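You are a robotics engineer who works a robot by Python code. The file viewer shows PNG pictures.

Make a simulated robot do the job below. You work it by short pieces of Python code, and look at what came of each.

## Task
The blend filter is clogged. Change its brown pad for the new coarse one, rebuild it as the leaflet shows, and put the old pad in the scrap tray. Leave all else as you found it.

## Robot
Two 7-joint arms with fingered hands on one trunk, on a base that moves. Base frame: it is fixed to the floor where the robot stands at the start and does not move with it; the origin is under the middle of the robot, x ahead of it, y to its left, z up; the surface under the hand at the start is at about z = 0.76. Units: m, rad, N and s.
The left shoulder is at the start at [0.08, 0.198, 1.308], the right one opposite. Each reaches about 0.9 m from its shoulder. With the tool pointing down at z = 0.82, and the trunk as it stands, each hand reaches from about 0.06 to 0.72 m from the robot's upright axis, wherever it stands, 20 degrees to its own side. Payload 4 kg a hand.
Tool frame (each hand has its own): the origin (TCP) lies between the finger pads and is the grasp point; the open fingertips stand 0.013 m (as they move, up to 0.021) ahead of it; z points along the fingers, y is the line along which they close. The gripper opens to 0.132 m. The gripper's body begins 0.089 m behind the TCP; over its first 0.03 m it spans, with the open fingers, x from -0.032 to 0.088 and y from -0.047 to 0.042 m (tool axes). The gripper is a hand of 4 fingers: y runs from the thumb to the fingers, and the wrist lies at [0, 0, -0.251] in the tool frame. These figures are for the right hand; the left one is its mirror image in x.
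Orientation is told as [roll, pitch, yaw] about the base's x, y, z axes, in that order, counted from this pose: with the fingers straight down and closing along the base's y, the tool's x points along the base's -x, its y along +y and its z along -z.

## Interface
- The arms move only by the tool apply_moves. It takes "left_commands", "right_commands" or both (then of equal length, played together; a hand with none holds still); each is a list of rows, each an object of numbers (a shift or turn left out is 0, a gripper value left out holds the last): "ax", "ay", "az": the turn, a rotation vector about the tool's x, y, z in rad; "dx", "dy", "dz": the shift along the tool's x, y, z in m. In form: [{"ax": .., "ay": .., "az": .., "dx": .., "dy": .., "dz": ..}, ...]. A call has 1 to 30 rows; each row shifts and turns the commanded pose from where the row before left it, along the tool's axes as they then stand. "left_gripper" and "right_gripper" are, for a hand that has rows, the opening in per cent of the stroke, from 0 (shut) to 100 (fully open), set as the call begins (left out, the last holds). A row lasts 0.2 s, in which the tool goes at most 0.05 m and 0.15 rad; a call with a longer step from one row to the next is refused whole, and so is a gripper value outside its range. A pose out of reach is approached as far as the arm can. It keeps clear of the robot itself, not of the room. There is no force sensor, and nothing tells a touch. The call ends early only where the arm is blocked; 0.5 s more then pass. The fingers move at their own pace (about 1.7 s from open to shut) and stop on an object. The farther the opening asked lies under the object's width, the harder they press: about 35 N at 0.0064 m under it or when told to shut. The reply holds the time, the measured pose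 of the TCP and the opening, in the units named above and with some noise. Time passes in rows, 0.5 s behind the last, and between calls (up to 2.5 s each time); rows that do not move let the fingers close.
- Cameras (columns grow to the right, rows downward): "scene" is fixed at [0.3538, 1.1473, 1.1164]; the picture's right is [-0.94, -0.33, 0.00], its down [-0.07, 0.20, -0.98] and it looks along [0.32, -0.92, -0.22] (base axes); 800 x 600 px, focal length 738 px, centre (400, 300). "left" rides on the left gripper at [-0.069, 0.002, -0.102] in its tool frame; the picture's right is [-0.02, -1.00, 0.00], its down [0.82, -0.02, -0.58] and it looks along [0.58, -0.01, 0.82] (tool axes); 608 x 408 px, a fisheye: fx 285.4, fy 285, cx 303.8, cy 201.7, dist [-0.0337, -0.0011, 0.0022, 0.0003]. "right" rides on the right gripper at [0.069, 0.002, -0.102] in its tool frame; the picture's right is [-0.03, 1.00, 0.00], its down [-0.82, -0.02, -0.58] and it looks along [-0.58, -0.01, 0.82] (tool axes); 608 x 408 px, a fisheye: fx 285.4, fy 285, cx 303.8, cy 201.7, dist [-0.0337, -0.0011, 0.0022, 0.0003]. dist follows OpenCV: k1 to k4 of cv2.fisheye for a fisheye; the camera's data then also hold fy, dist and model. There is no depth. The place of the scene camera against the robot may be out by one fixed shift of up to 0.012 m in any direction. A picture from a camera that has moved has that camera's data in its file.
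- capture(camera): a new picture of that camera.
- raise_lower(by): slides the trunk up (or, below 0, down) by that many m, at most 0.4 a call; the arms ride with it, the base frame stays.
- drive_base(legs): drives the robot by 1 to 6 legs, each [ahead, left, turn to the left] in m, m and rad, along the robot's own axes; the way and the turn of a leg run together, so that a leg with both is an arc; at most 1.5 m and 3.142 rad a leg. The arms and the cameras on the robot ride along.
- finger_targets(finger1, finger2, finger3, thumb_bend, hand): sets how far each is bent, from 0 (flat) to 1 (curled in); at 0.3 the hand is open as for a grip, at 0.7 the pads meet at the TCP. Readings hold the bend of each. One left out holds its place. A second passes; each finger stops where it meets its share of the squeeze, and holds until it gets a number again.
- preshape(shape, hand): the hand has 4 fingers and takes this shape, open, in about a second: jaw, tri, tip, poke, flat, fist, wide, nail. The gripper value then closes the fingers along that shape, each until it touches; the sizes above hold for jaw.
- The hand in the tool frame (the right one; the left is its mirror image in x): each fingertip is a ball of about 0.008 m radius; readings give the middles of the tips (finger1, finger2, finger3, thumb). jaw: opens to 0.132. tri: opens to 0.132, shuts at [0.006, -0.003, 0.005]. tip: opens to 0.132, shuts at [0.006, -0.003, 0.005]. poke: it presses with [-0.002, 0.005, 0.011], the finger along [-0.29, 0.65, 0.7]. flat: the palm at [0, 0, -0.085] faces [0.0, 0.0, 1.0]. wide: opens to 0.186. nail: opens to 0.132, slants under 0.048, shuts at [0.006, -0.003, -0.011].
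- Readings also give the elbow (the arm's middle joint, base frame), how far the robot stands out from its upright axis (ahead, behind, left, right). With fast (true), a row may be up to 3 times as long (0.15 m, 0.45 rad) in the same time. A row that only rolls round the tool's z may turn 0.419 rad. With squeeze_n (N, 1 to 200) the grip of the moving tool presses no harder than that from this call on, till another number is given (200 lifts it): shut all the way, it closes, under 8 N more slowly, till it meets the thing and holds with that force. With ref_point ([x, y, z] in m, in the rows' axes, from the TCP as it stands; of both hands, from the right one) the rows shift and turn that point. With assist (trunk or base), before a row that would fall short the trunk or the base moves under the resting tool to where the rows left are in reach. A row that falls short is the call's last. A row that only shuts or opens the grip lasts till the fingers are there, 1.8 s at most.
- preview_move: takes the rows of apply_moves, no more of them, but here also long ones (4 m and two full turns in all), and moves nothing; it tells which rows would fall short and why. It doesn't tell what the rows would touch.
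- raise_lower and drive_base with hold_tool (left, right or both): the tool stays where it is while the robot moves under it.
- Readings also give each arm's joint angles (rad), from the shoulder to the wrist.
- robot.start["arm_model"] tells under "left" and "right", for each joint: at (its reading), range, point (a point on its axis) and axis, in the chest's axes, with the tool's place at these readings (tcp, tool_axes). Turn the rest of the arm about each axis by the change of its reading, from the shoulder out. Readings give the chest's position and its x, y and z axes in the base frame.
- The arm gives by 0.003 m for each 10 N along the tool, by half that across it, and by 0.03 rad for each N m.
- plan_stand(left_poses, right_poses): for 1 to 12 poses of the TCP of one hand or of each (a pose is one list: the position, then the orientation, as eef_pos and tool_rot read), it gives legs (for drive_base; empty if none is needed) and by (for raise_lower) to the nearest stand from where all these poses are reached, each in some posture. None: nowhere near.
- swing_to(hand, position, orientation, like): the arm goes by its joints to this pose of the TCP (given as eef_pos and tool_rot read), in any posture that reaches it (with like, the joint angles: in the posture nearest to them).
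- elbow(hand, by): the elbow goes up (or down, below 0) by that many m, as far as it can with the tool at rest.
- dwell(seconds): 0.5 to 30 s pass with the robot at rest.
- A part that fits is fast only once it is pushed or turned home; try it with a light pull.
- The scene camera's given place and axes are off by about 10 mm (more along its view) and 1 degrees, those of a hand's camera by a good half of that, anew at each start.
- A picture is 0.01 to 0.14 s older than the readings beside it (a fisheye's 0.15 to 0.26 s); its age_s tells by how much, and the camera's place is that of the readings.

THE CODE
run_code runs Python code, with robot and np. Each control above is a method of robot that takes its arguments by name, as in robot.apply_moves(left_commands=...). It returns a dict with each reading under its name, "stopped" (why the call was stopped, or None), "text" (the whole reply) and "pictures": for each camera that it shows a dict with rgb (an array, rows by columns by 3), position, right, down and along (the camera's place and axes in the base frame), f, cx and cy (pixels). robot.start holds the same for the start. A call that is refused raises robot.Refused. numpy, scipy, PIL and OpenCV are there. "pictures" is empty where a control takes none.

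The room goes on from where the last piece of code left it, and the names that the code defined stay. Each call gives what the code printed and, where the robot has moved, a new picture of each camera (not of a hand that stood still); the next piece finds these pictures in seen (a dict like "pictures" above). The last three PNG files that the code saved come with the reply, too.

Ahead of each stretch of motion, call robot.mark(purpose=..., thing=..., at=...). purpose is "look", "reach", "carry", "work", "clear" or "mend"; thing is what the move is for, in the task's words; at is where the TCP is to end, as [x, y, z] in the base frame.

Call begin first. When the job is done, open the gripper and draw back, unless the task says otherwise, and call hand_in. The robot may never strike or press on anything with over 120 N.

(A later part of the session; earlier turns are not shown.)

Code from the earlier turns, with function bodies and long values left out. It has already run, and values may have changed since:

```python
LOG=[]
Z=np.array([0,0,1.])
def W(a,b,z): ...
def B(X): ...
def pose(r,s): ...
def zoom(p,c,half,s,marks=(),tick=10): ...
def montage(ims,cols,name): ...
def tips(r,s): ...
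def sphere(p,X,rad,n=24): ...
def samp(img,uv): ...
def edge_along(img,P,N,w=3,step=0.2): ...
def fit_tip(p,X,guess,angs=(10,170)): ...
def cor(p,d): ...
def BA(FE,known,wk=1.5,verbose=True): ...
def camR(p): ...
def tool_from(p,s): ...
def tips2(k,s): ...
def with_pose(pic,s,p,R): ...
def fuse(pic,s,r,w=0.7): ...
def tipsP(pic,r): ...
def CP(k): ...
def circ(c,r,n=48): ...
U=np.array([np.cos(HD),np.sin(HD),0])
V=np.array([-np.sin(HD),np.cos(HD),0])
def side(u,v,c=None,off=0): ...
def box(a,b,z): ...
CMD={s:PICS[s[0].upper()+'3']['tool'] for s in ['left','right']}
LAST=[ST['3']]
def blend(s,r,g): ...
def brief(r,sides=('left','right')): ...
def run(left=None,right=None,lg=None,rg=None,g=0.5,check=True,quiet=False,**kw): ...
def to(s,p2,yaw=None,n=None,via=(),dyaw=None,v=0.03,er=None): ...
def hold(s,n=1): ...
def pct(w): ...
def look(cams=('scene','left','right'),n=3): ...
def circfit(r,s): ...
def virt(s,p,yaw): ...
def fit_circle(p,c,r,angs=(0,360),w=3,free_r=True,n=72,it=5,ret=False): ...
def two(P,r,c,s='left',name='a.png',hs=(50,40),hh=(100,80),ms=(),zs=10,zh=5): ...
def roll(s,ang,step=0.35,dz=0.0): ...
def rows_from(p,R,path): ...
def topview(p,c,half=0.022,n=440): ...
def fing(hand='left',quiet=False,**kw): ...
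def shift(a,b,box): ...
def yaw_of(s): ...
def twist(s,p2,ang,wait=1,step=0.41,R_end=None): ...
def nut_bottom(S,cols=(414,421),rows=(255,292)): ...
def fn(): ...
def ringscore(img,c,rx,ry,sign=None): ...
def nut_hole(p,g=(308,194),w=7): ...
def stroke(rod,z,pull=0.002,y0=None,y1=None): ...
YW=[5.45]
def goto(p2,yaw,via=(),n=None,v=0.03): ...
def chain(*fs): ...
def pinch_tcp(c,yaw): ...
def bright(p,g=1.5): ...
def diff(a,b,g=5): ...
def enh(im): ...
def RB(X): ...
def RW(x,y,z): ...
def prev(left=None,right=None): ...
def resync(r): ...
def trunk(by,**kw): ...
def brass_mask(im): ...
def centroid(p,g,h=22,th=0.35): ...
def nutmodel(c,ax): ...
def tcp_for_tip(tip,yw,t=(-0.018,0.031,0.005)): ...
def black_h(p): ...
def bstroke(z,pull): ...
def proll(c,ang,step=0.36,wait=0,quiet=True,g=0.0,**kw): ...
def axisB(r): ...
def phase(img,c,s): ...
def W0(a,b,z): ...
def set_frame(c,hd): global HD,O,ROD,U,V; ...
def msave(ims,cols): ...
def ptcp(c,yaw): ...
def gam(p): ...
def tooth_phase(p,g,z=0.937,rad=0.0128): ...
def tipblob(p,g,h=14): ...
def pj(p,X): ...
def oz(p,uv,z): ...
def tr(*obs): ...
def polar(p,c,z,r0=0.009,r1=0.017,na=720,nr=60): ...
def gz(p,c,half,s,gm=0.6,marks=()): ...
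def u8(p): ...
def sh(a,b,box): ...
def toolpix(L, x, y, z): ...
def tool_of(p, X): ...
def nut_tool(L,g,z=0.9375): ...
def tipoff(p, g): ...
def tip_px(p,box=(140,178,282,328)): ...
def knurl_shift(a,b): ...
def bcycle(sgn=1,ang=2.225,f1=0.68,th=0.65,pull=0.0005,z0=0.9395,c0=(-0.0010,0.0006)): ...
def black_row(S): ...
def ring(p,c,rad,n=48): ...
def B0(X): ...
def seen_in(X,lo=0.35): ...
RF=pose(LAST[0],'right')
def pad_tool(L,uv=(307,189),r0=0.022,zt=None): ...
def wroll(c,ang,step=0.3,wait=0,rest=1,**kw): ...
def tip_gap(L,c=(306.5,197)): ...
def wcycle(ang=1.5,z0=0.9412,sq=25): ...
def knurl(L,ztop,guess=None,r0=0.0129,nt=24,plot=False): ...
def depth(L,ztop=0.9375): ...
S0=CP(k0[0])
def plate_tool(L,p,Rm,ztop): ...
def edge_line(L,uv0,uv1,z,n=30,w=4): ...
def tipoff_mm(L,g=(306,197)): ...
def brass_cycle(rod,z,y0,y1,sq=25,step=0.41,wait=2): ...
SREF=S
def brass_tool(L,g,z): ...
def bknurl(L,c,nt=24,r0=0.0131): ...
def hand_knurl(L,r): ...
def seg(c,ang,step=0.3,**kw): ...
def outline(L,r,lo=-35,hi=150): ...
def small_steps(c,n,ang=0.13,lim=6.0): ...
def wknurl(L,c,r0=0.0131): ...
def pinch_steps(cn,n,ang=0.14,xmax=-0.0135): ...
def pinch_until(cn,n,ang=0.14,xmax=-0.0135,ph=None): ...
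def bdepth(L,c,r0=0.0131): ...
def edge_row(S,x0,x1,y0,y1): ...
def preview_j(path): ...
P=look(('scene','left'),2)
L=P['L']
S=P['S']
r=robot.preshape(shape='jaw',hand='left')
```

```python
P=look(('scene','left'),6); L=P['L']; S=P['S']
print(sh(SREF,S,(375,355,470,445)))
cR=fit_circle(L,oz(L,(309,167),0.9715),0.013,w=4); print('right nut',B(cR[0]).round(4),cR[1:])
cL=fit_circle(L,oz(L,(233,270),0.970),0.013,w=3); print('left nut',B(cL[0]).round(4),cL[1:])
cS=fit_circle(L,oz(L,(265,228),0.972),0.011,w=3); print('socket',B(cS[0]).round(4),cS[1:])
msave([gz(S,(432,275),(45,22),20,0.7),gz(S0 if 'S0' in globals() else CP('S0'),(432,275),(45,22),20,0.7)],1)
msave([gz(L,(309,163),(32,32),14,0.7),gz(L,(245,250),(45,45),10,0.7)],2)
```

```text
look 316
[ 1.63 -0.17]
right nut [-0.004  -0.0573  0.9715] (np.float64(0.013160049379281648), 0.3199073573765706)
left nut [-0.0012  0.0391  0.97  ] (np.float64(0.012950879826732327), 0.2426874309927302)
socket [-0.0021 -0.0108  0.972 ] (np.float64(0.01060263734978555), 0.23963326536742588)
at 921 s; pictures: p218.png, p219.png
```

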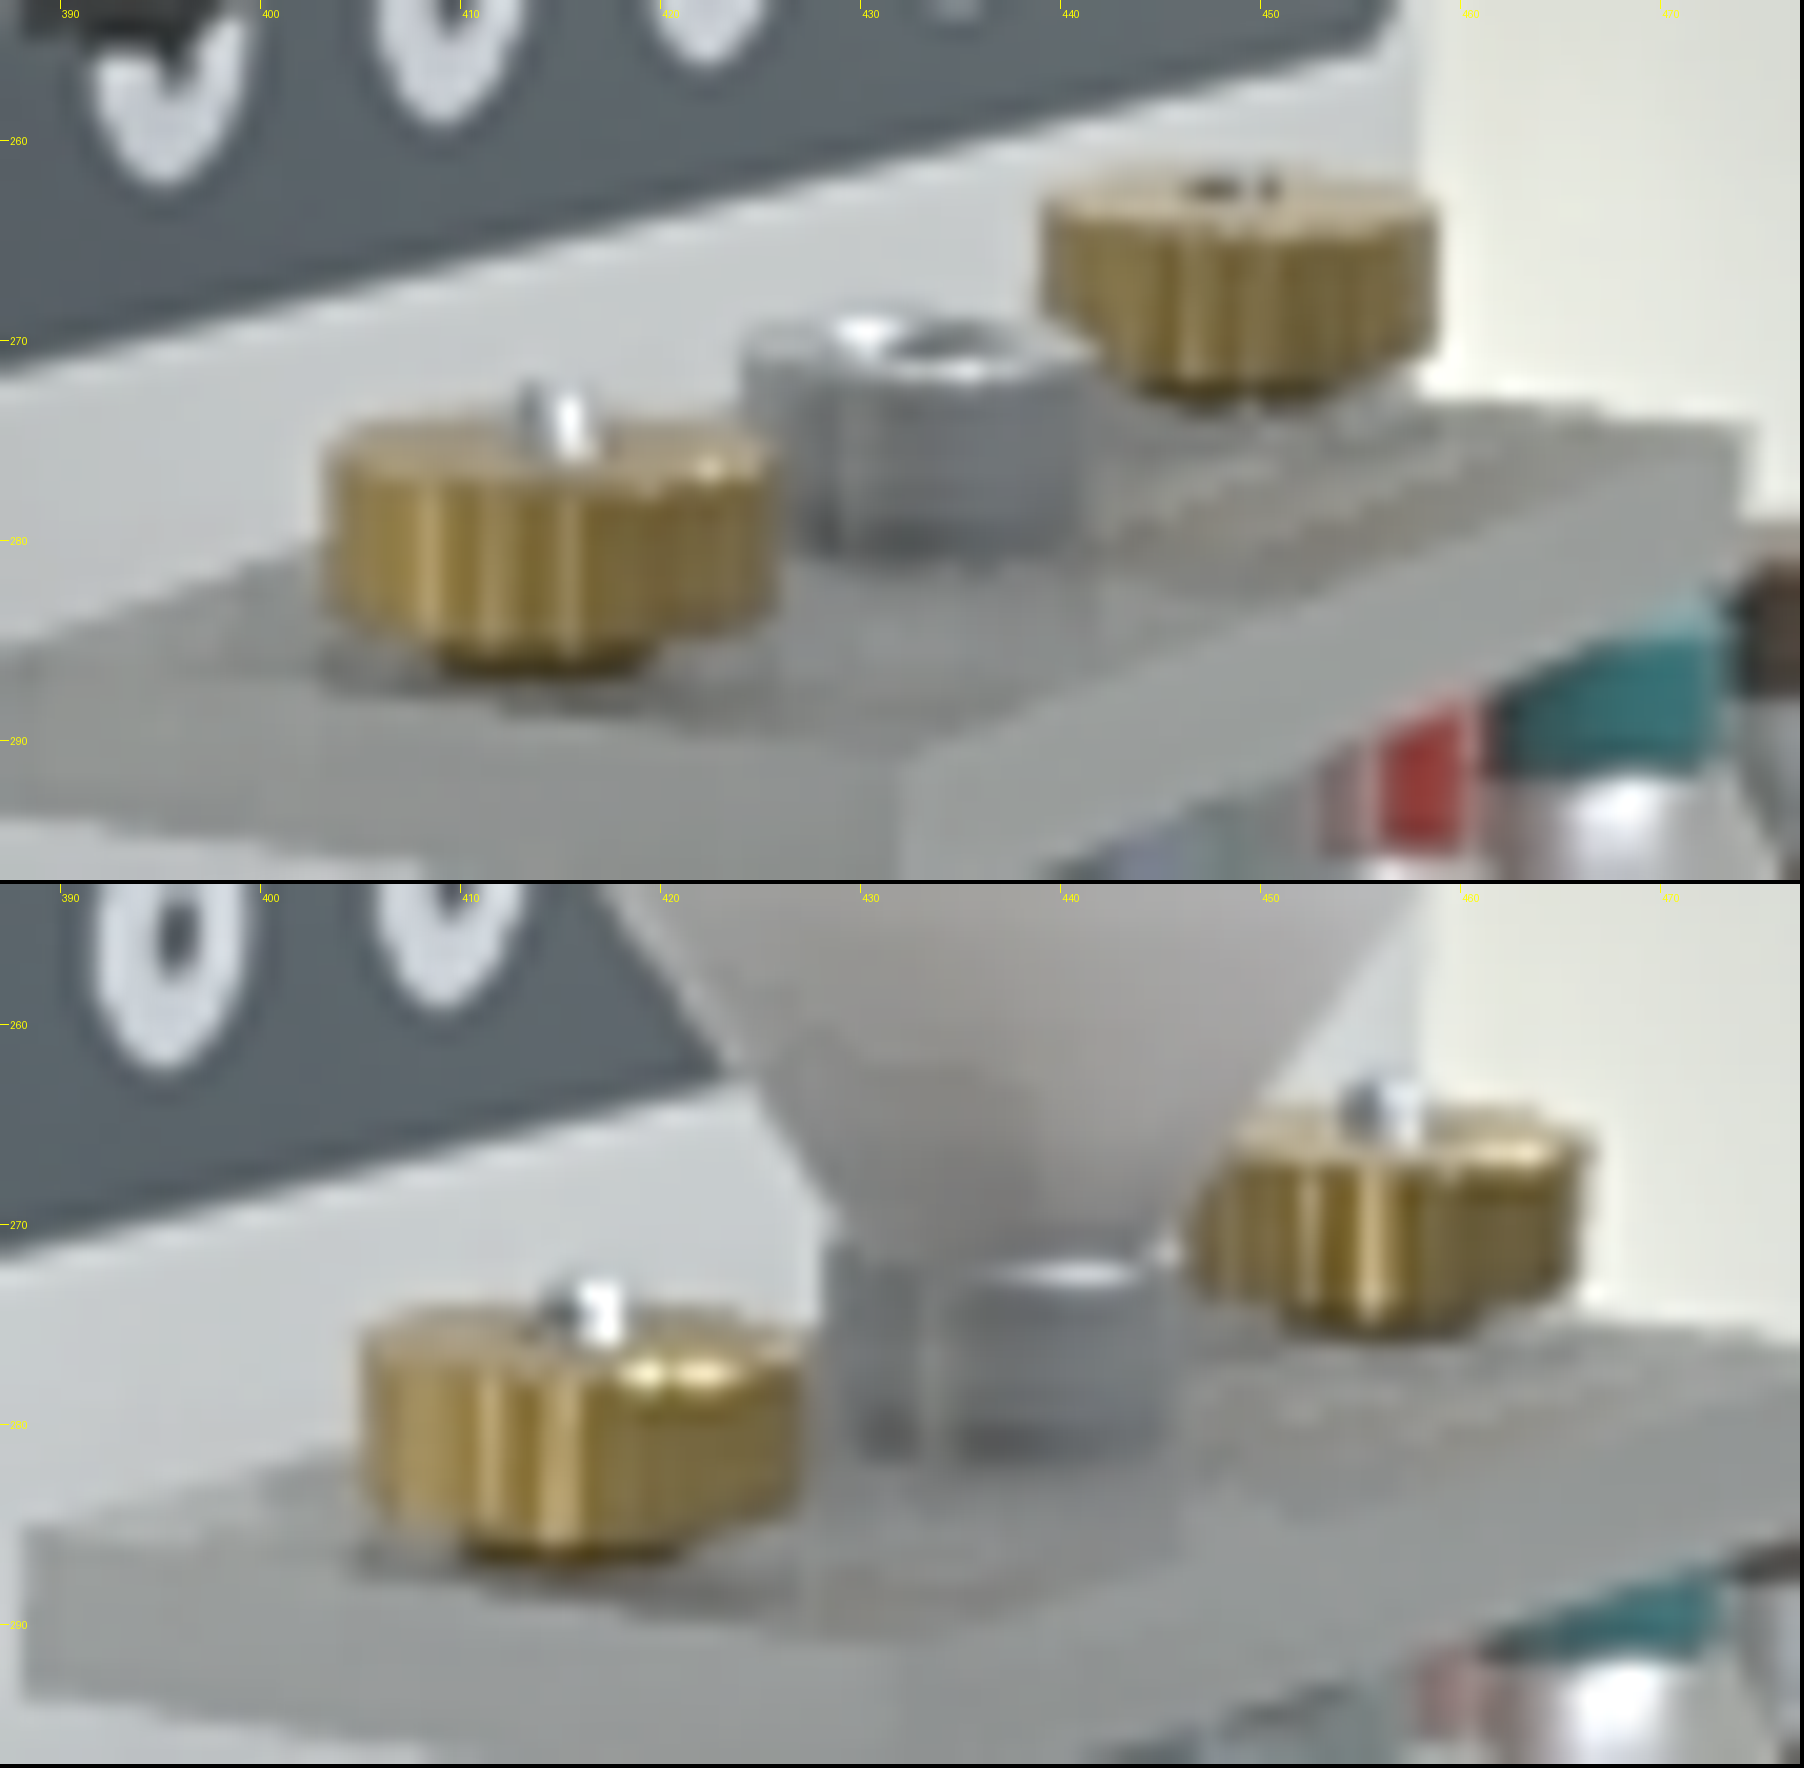

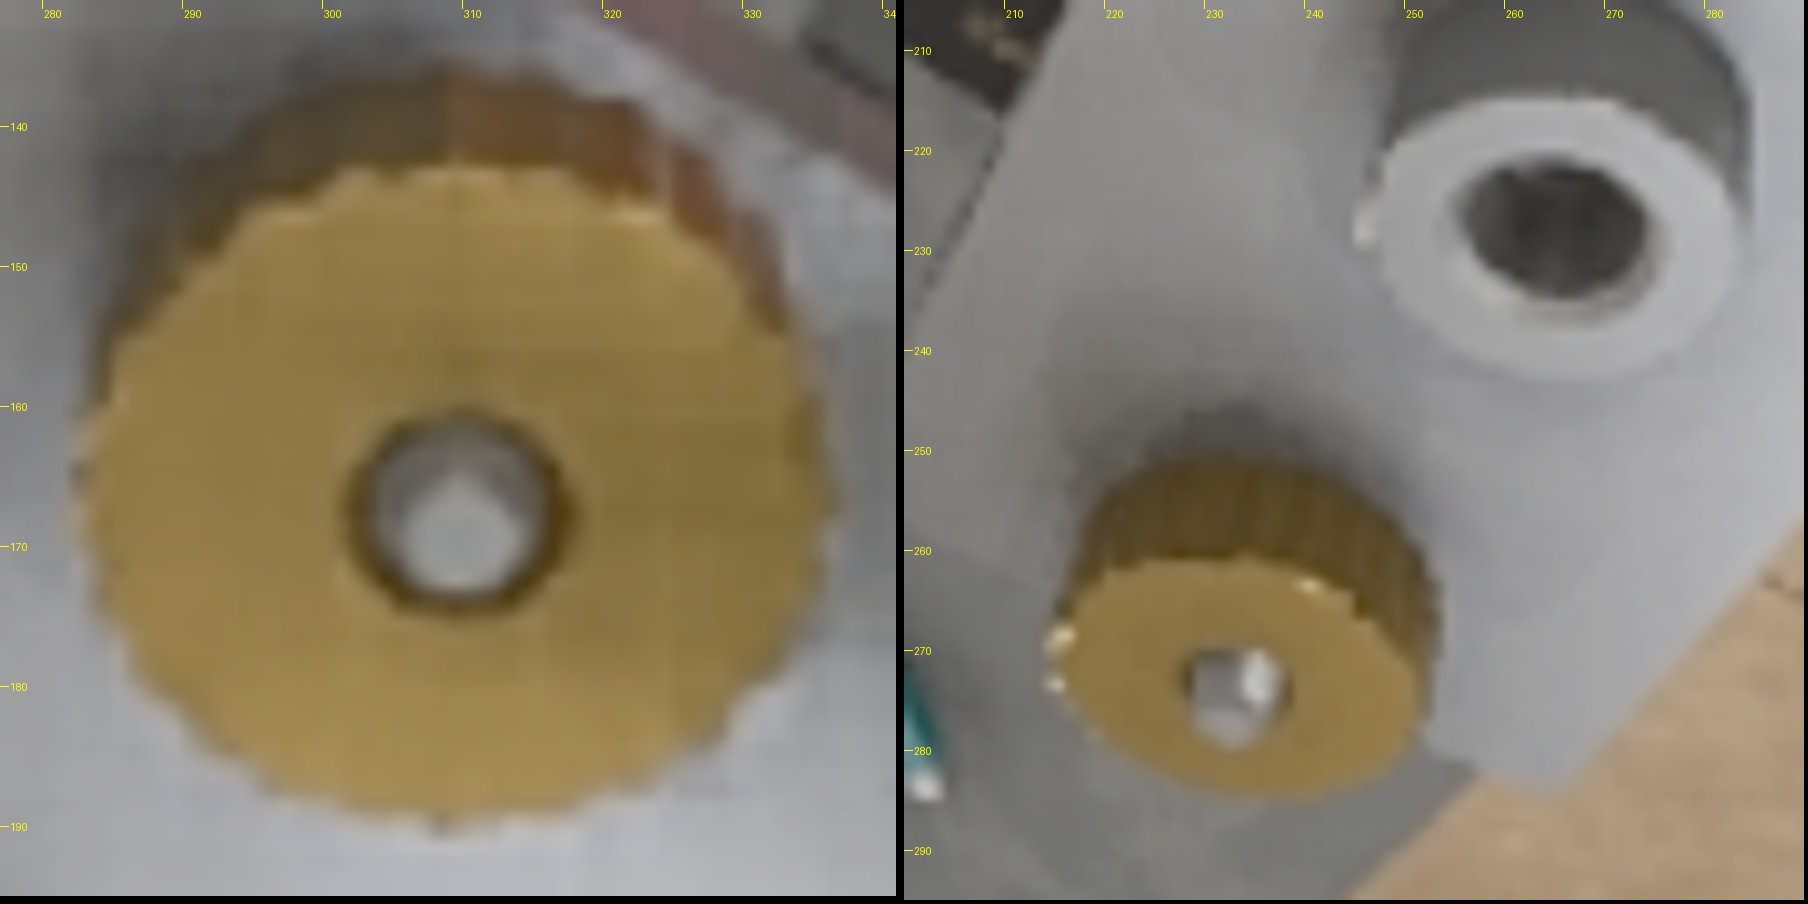

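```python
RN=W(-0.0036,-0.0573,0); EOFF=-0.0012*U-0.0020*V
REF=np.array([-0.0185,0,0])
YA,YZ=2.85,0.30
tgt=ptcp(RN+EOFF+Z*0.9995,YA)
robot.mark(purpose="reach", thing="second brass nut", at=[float(v) for v in ptcp(RN+Z*0.9725,YA)])
r=wroll(tgt,YA-YW[0],step=0.41,wait=0,rest=2,lg=pct(0.035),squeeze_n=30)
P=look(('scene','left'),4); L=P['L']; S=P['S']
print(axisB(r),sh(SREF,S,(375,355,470,445)))
g_=pj(L,RN+Z*0.9711); t,rs=brass_tool(L,g_,0.9711); print(t.round(4),B(rs[0]).round(4),rs[1:])
msave([gz(L,(306,160),(100,88),4,0.6),gz(S,(445,255),(50,44),8,0.6)],2)
```

```text
t 924.3 stopped None
left B [ 0.0144 -0.0638  1.0002] err [0.0014 0.0008 0.0007] tilt [0.001 0.004] yaw 2.854 roterr [-0.003 -0.003  0.004] w 0.0352 j [-0.424, 0.316, 0.504, 1.119, 2.149, 2.51, 0.806]
   tips [[-0.0179, 0.0247, 0.005], [0.0175, 0.0253, 0.0053], [0.0182, -0.0261, 0.0047], [-0.019, -0.0249, 0.005]] [0.6, 0.6, 0.59, 0.59]
look 317
[-0.0034 -0.0586  1.0001] [ 1.65 -0.17]
[-0.0189 -0.0002  0.0288] [-0.0032 -0.0572  0.9711] (np.float64(0.013286620174428854), 0.33203307843037555)
at 924 s; pictures: scene, left, p220.png
```

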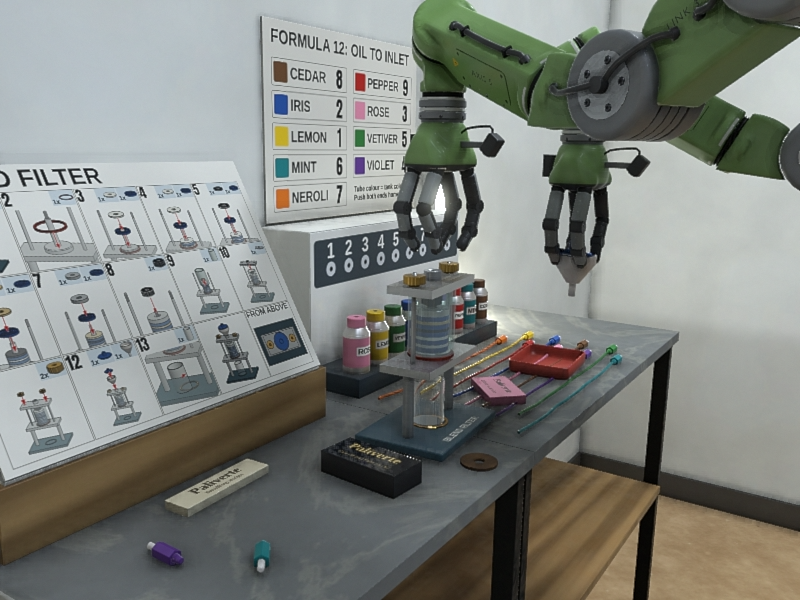

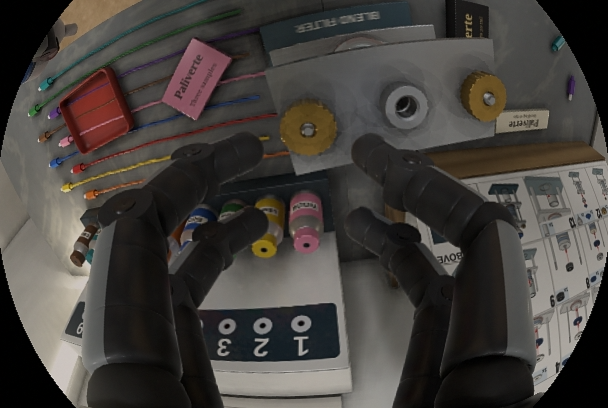

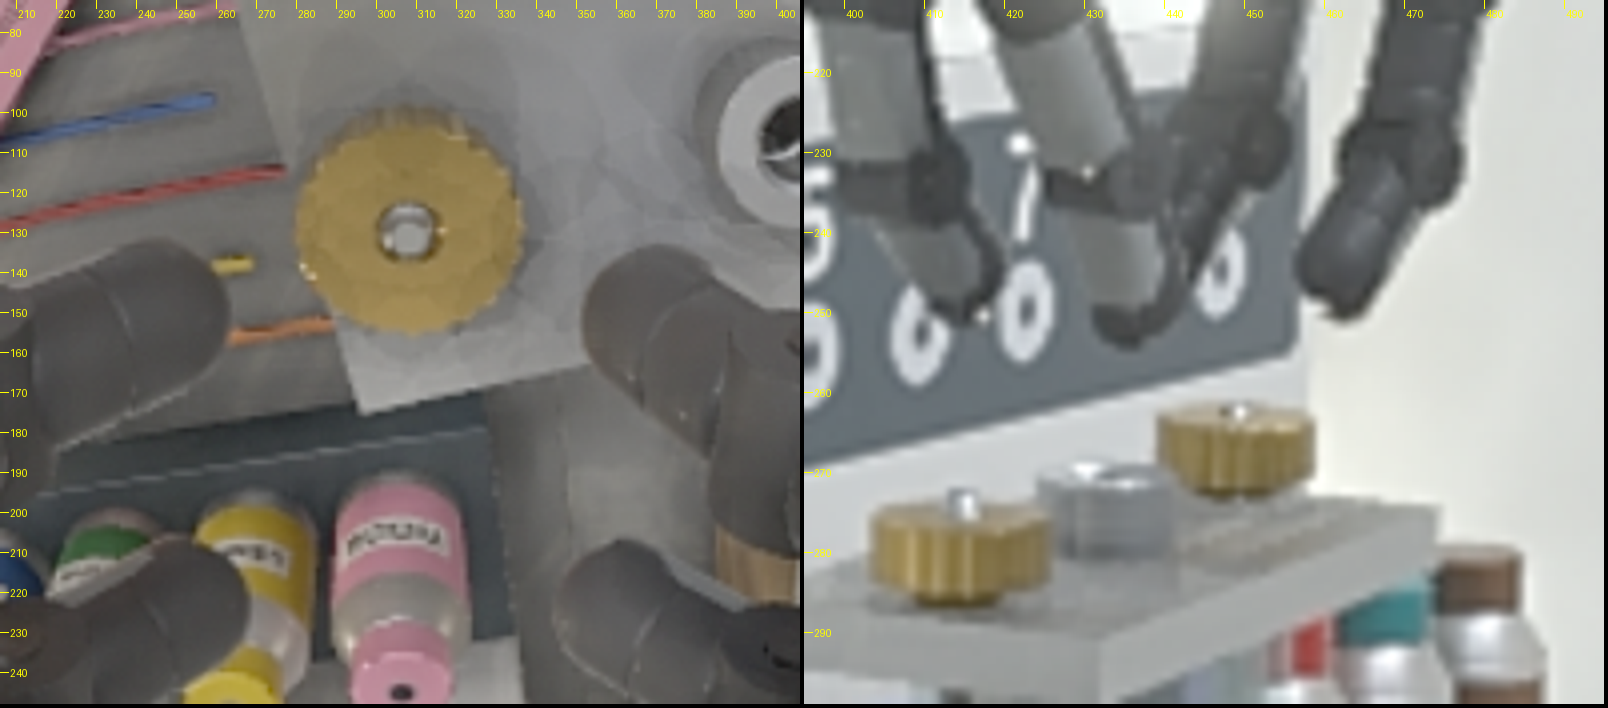

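```python
c=ptcp(RN+EOFF+Z*0.9722,YA)
path=goto(c,YA,n=4)
r=run(left=path+[path[-1]],g=0.0)
P=look(('scene','left'),4); L=P['L']; S=P['S']
print(axisB(r),sh(SREF,S,(375,355,470,445)))
cn=RN+Z*0.9711; print(wknurl(L,cn))
msave([gz(L,(326,160),(100,88),4,0.6),gz(S,(445,260),(50,44),8,0.6)],2)
```

```text
t 925.8 stopped None
left B [ 0.0134 -0.064   0.9735] err [0.0004 0.0007 0.0013] tilt [0.001 0.004] yaw 2.852 roterr [-0.003 -0.003  0.002] w 0.0352 j [-0.424, 0.328, 0.424, 1.133, 2.231, 2.4, 0.888]
   tips [[-0.0179, 0.0247, 0.005], [0.0175, 0.0253, 0.0053], [0.0182, -0.0261, 0.0047], [-0.019, -0.0249, 0.005]] [0.6, 0.6, 0.59, 0.59]
look 318
[-0.0044 -0.0587  0.9734] [ 1.64 -0.16]
([0.24, 0.11, 0.08, 0.13], array([-0.0175,  0.0005,  0.0022]))
at 926 s; pictures: scene, left, p221.png
```

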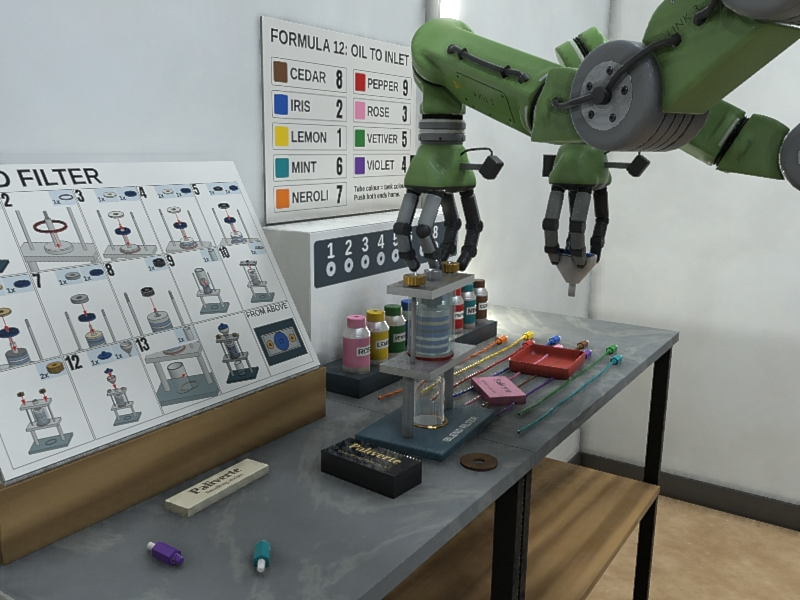

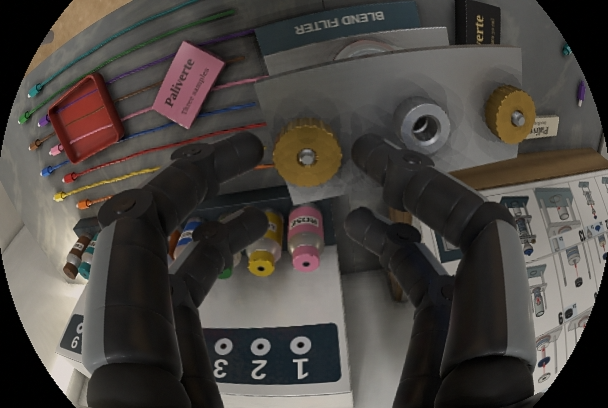

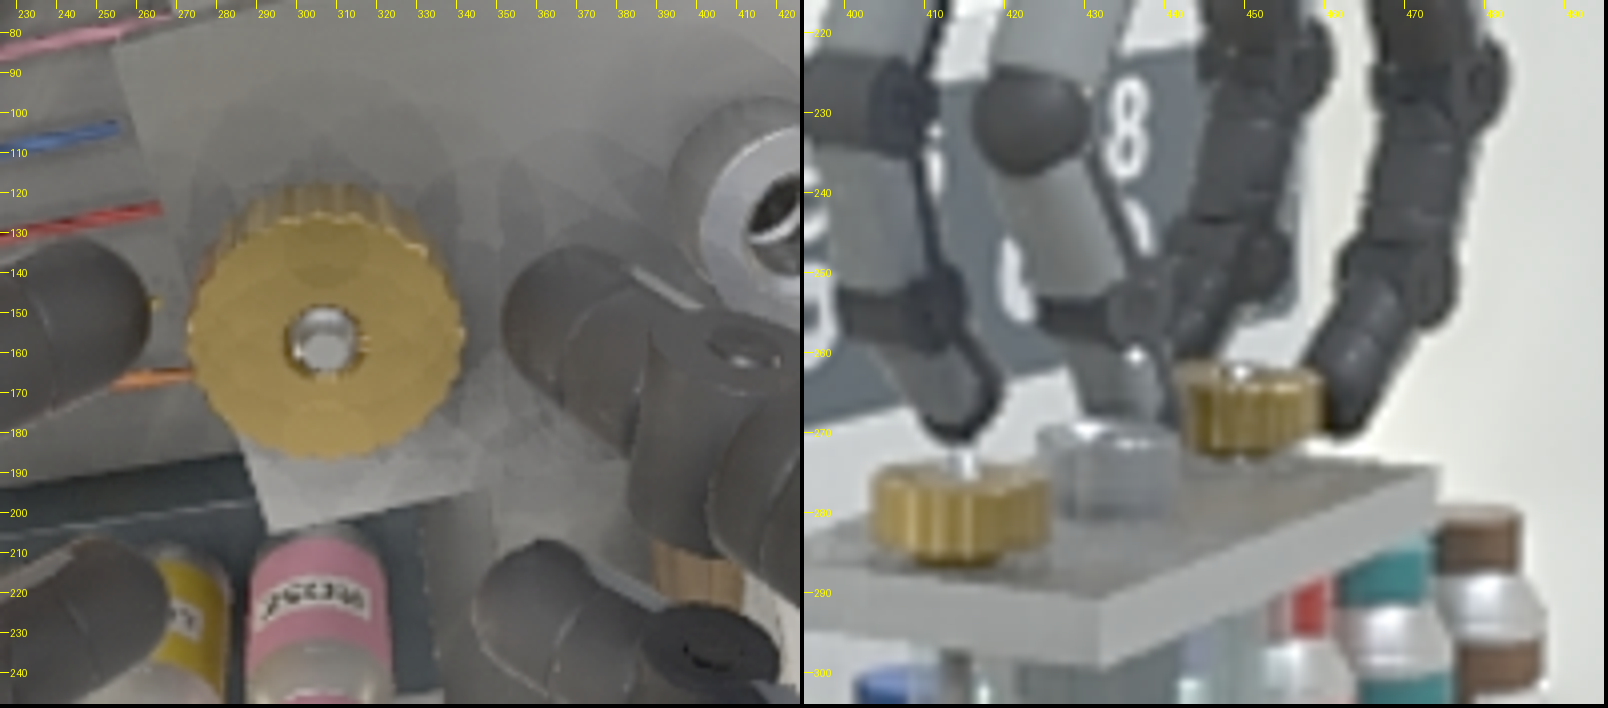

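```python
robot.mark(purpose="work", thing="second brass nut", at=[float(v) for v in ptcp(RN+Z*0.9725,YZ)])
p,R=CMD['left']; p=p+R[:,0]*0.0010-Z*0.0008
r=run(left=[(p,R)]*3,lg=pct(0.011),squeeze_n=25,g=0.0,quiet=True)
AXC=CMD['left'][0]+CMD['left'][1]@REF
SREF2=CP('S316')
def pcheck(r,cn,show=True):
    P=look(('scene','left'),4); L=P['L']; S=P['S']; st=sh(SREF2,S,(375,355,470,445)); k,t_=wknurl(L,cn)
    print(r['t'],'yaw',round(YW[0],2),'knurl',k,'tool',t_,'stand',st,'axis',axisB(r),'tips',r['left_fingertips'][0],r['left_fingertips'][3],'j',r['left_joint angles'][2:7:4],'edge',round(edge_row(S,461,471,269,279),2))
    return L,S,st,t_,k
L0,S_,st,t_,k=pcheck(r,cn); ims=[gz(L0,(306,160),(60,50),5,0.7)]
r=proll(AXC,-1.0,step=0.148)
L1,S_,st,t_,k=pcheck(r,cn); ims.append(gz(L1,(306,160),(60,50),5,0.7))
if np.abs(st).max()<0.2 and -0.022<t_[0]<-0.015:
    r=proll(AXC,YZ-YW[0],step=0.148)
    L1,S_,st,t_,k=pcheck(r,cn); ims.append(gz(L1,(306,160),(60,50),5,0.7))
msave(ims,3)
```

```text
look 319
926.9 yaw 2.85 knurl [0.29, 0.3, 0.28, 0.16] tool [-0.0182  0.0002  0.0005] stand [ 0. -0.] axis [-0.0041 -0.057   0.9724] tips [-0.0182, 0.0179, 0.0034] [-0.019, -0.0173, 0.0042] j [0.417, 0.894] edge 273.38
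look 320
928.8 yaw 1.85 knurl [0.81, 0.07, 0.77, 0.16] tool [-0.0186  0.0006  0.0003] stand [ 0.   -0.01] axis [-0.0037 -0.0562  0.9713] tips [-0.0183, 0.016, 0.0042] [-0.0186, -0.0147, 0.0031] j [0.55, -0.051] edge 273.91
look 321
931.6 yaw 0.3 knurl [0.86, 0.24, 0.74, 0.11] tool [-0.0181  0.0006  0.0002] stand [ 0.01 -0.01] axis [-0.003  -0.0581  0.9719] tips [-0.0183, 0.016, 0.0042] [-0.0186, -0.0147, 0.0031] j [0.864, -1.56] edge 273.91
at 932 s; pictures: scene, left, p222.png
```

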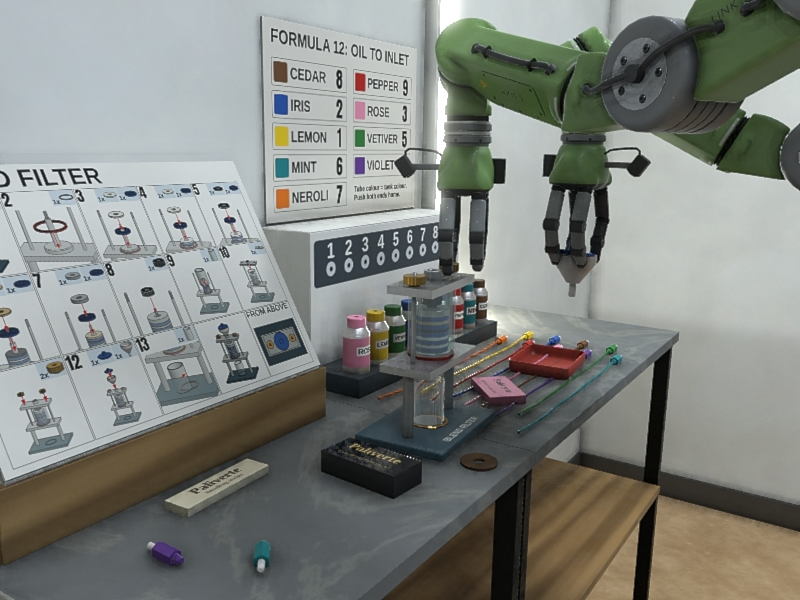

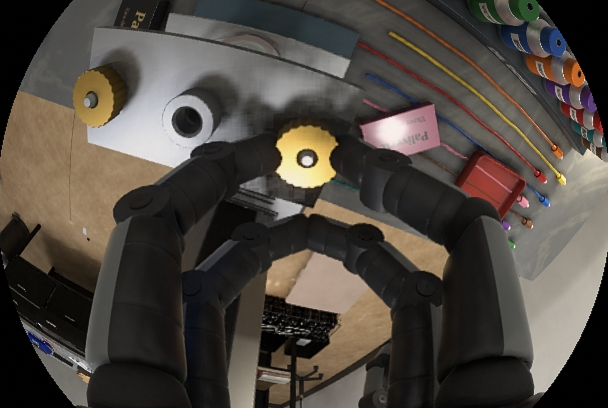

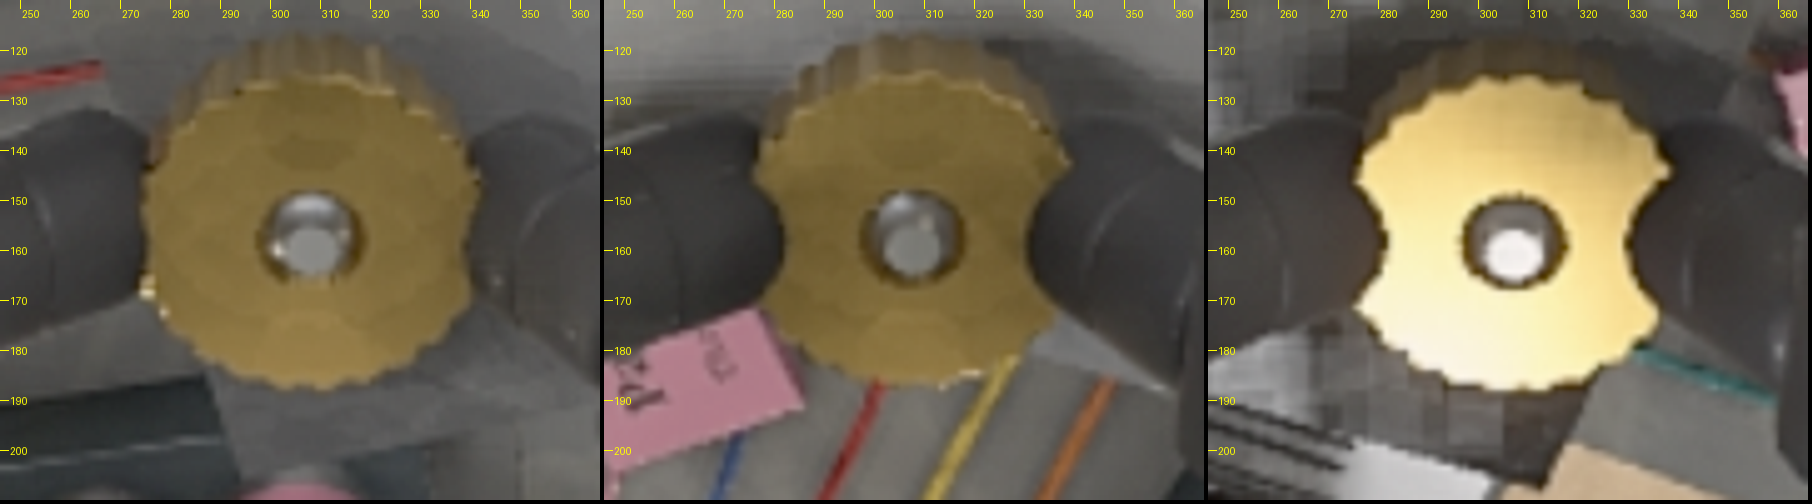

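```python
def back(c,y,op=0.035):
    r=proll(c,y-YW[0],step=0.148,wait=2,lg=None) if False else proll(c,y-YW[0],step=0.148,wait=1,left_gripper=pct(op))
    return r
r=back(AXC+Z*0.0003,YA)
L0,S_,st,t_,k=pcheck(r,cn); ims=[gz(L0,(306,160),(60,50),5,0.7)]
print(tipoff_mm(L0,(307,158)))
msave(ims+[gz(S_,(445,268),(30,25),10,0.7)],2)
```

```text
look 322
936.6 yaw 2.85 knurl [0.03, 0.22, 0.95, 0.15] tool [-0.0191 -0.0001  0.0002] stand [ 0.01 -0.01] axis [-0.0023 -0.0581  0.971 ] tips [-0.0184, 0.0262, 0.0059] [-0.0192, -0.0257, 0.0045] j [0.428, 0.897] edge 274.0
(array([309. , 155.8]), 3.01)
at 937 s; pictures: scene, left, p223.png
```

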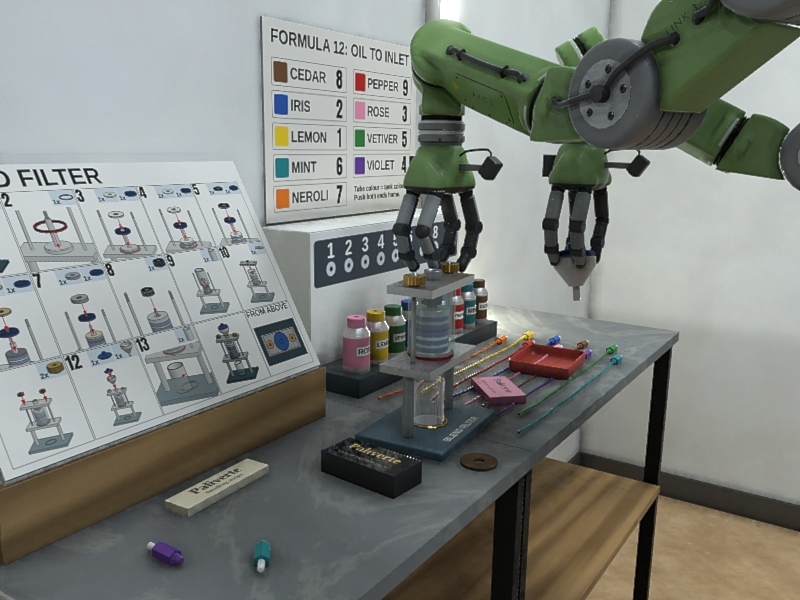

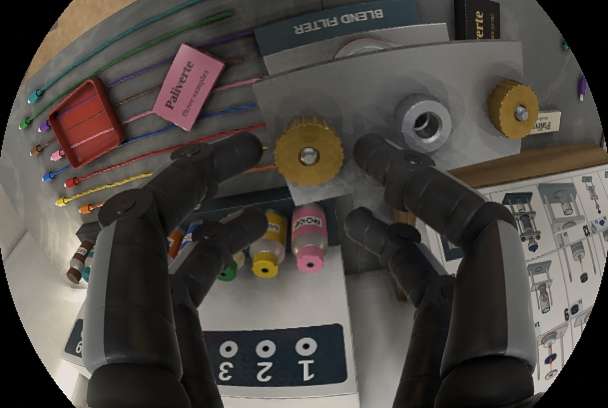

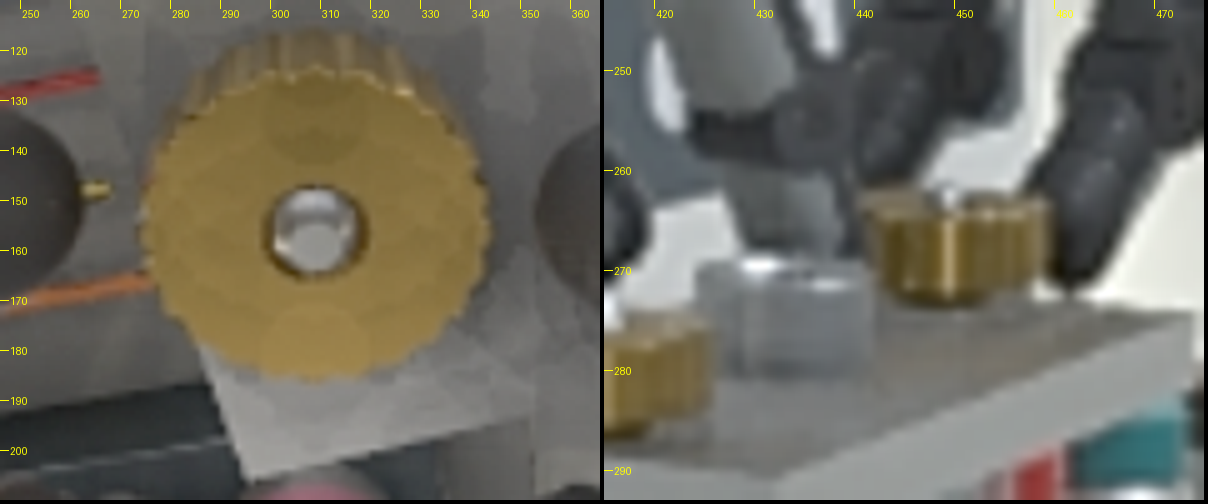

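```python
for q in LOG[-24:]:
    print(q['t'],B(q['right_eef_pos']).round(4),q['right_tool_rot'],q['right_joint angles'],q['chest position'][2],q['right_grip_width'])
P=look(('scene','right'),3)
msave([gz(CP('S296'),(578,240),(45,70),6,0.7),gz(CP('S316'),(578,240),(45,70),6,0.7),gz(P['S'],(578,240),(45,70),6,0.7)],3)
msave([gz(CP('R295'),(304,204),(150,150),3,0.7),gz(P['R'],(304,204),(150,150),3,0.7)],2)
```

```text
882.8 [-0.1301 -0.2056  0.9761] [0.002, -0.001, -0.255] [-0.105, -0.305, 0.648, 1.716, 1.864, 2.845, 0.419] 1.4228 0.0312
886.4 [-0.1297 -0.2061  0.9758] [0.002, -0.001, -0.255] [-0.106, -0.307, 0.649, 1.717, 1.864, 2.845, 0.417] 1.4242 0.0313
888.3 [-0.1298 -0.2062  0.9757] [0.002, -0.001, -0.255] [-0.106, -0.307, 0.648, 1.717, 1.864, 2.845, 0.419] 1.4242 0.0313
893.9 [-0.1297 -0.2061  0.9757] [0.002, -0.001, -0.255] [-0.106, -0.307, 0.648, 1.717, 1.864, 2.845, 0.419] 1.4242 0.0312
903.1 [-0.1298 -0.2061  0.9757] [0.002, -0.001, -0.255] [-0.106, -0.307, 0.648, 1.717, 1.864, 2.845, 0.419] 1.4242 0.0312
907.4 [-0.1297 -0.2061  0.9757] [0.002, -0.001, -0.255] [-0.106, -0.307, 0.648, 1.717, 1.864, 2.845, 0.419] 1.4242 0.03
909.0 [-0.1297 -0.2061  0.9757] [0.002, -0.001, -0.255] [-0.106, -0.307, 0.648, 1.717, 1.864, 2.845, 0.419] 1.4242 0.03
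910.3 [-0.1297 -0.2061  0.9757] [0.002, -0.001, -0.255] [-0.106, -0.307, 0.648, 1.717, 1.864, 2.845, 0.419] 1.4242 0.03
911.3 [-0.1298 -0.2061  0.9757] [0.002, -0.001, -0.255] [-0.106, -0.307, 0.648, 1.717, 1.864, 2.845, 0.419] 1.4242 0.03
912.6 [-0.1297 -0.2061  0.9757] [0.002, -0.001, -0.255] [-0.106, -0.307, 0.648, 1.717, 1.864, 2.845, 0.419] 1.4242 0.03
913.4 [-0.1298 -0.2061  0.9757] [0.002, -0.001, -0.255] [-0.106, -0.307, 0.648, 1.717, 1.864, 2.845, 0.419] 1.4242 0.03
914.7 [-0.1297 -0.2061  0.9757] [0.002, -0.001, -0.255] [-0.106, -0.307, 0.648, 1.717, 1.864, 2.845, 0.419] 1.4242 0.03
915.7 [-0.1298 -0.2061  0.9757] [0.002, -0.001, -0.255] [-0.106, -0.307, 0.648, 1.717, 1.864, 2.845, 0.419] 1.4242 0.03
916.6 [-0.1297 -0.2061  0.9757] [0.002, -0.001, -0.255] [-0.106, -0.307, 0.648, 1.717, 1.864, 2.845, 0.419] 1.4242 0.03
917.9 [-0.1297 -0.2061  0.9757] [0.002, -0.001, -0.255] [-0.106, -0.307, 0.648, 1.717, 1.864, 2.845, 0.419] 1.4242 0.0312
918.8 [-0.1297 -0.2061  0.9757] [0.002, -0.001, -0.255] [-0.106, -0.307, 0.648, 1.717, 1.864, 2.845, 0.419] 1.4242 0.0312
920.3 [-0.1298 -0.2061  0.9757] [0.002, -0.001, -0.255] [-0.106, -0.307, 0.648, 1.717, 1.864, 2.845, 0.419] 1.4242 0.0312
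921.2 [-0.1298 -0.2061  0.9757] [0.002, -0.001, -0.255] [-0.106, -0.307, 0.648, 1.717, 1.864, 2.845, 0.419] 1.4242 0.0311
924.3 [-0.1298 -0.2061  0.9757] [0.002, -0.001, -0.255] [-0.106, -0.307, 0.648, 1.717, 1.864, 2.845, 0.419] 1.4242 0.0306
925.8 [-0.1298 -0.2061  0.9757] [0.002, -0.001, -0.255] [-0.106, -0.307, 0.648, 1.717, 1.864, 2.845, 0.419] 1.4242 0.0306
926.9 [-0.1296 -0.2061  0.9757] [0.002, -0.001, -0.255] [-0.106, -0.307, 0.649, 1.717, 1.862, 2.845, 0.417] 1.4242 0.0306
928.8 [-0.1291 -0.2055  0.976 ] [0.004, -0.001, -0.255] [-0.106, -0.307, 0.648, 1.717, 1.864, 2.845, 0.419] 1.4229 0.0306
931.6 [-0.1294 -0.2051  0.9762] [0.002, -0.001, -0.255] [-0.105, -0.305, 0.648, 1.716, 1.864, 2.845, 0.419] 1.4232 0.0302
936.6 [-0.1289 -0.205   0.9761] [0.002, -0.001, -0.255] [-0.106, -0.307, 0.648, 1.717, 1.864, 2.845, 0.419] 1.4231 0.0313
look 323
at 937 s; pictures: p224.png, p225.png
```

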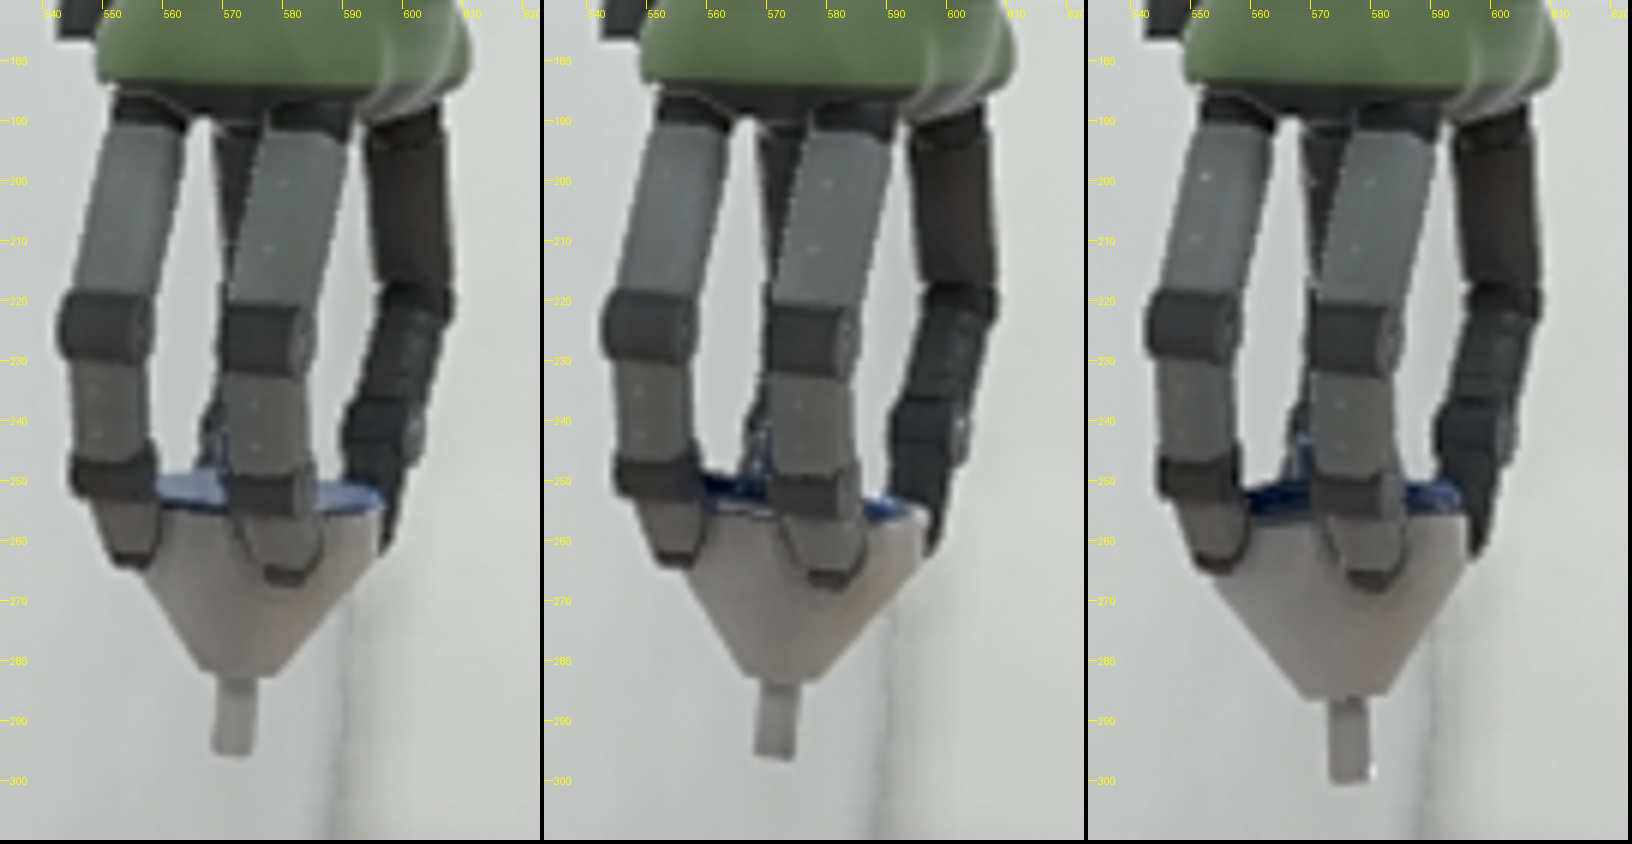

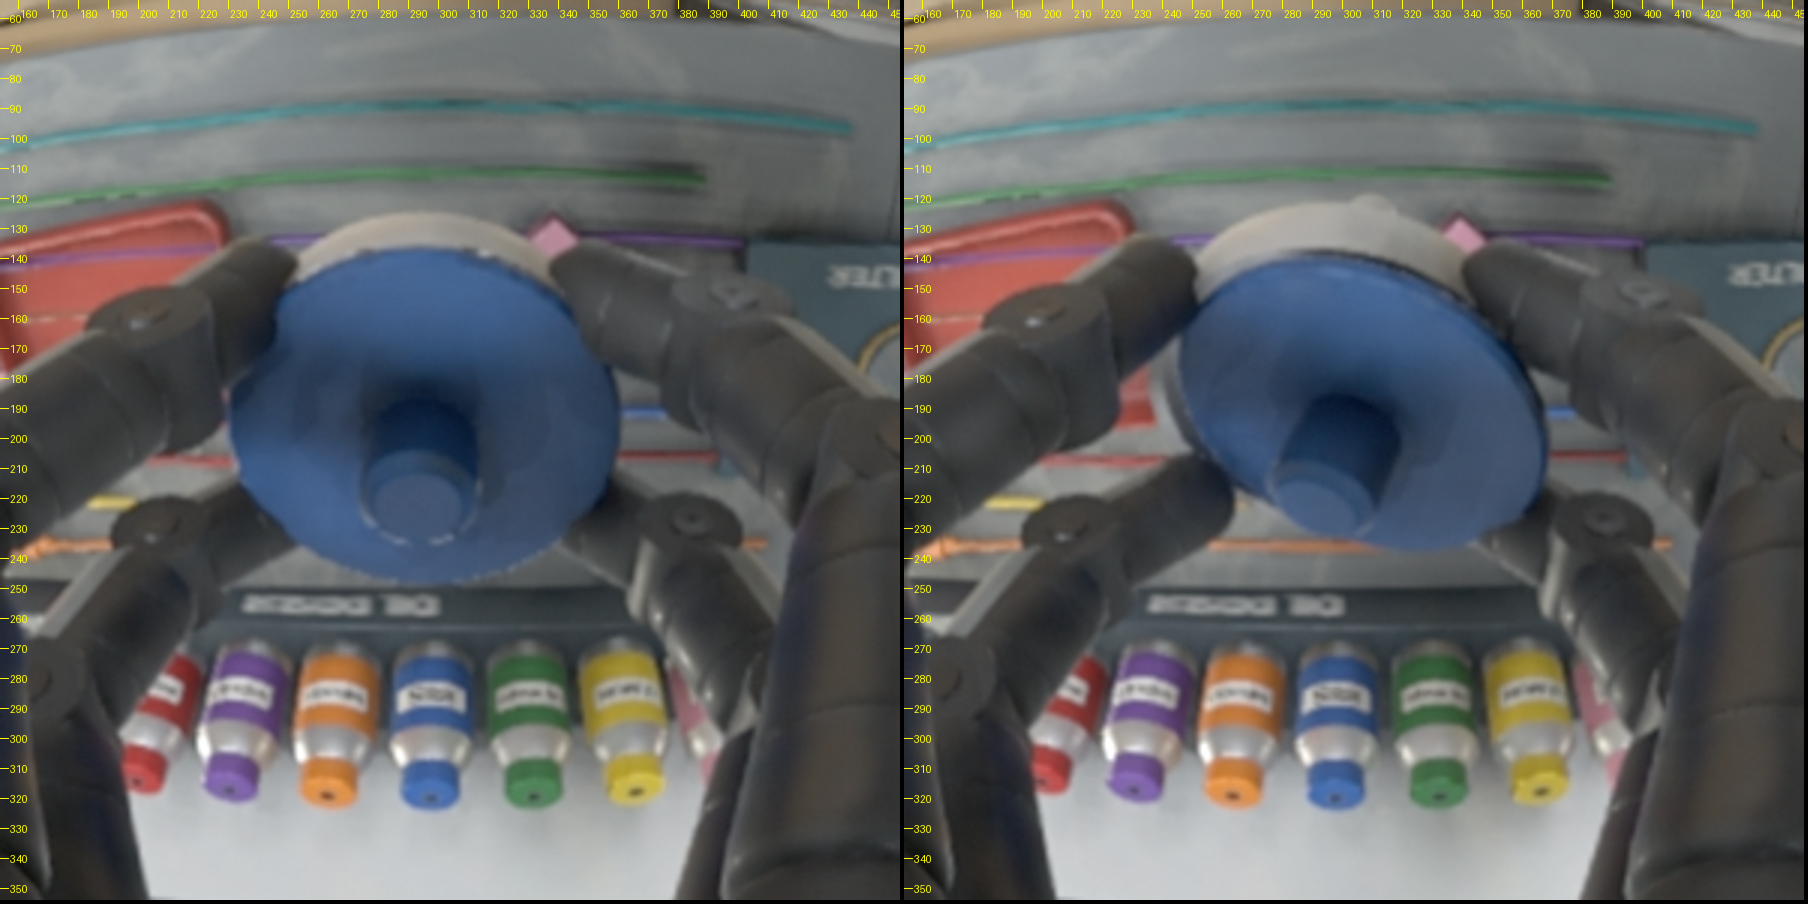

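```python
P=look(('scene','right'),8); Sx=P['S']; Rx=P['R']
pr,Rr=pose(LAST[0],'right'); tipsR=[pr+Rr@np.array(t) for t in LAST[0]['right_fingertips']]
print(LAST[0]['right_fingertips'])
msave([gz(Sx,(576,268),(32,36),16,0.8,marks=[pj(Sx,t) for t in tipsR]),gz(Rx,(300,183),(80,72),8,0.6,marks=[pj(Rx,t) for t in tipsR])],2)
S159=CP('S159'); R159=CP('R159')
print(RF if not isinstance(RF,dict) else (B(RF['right_eef_pos']),RF['right_tool_rot']))
msave([gz(CP('S0'),(438,250),(45,45),10,0.8)],1)
```

```text
look 324
[[0.0186, 0.0261, 0.0064], [-0.0175, 0.0263, 0.0059], [-0.018, -0.0232, 0.0056], [0.0201, -0.0246, 0.0069]]
(array([0.6162, 0.6142, 0.9779]), array([[-0.96791457,  0.25127846, -0.00071664],
       [ 0.25127749,  0.96791432,  0.00121919],
       [ 0.001     ,  0.001     , -0.999999  ]]))
at 937 s; pictures: p227.png
```

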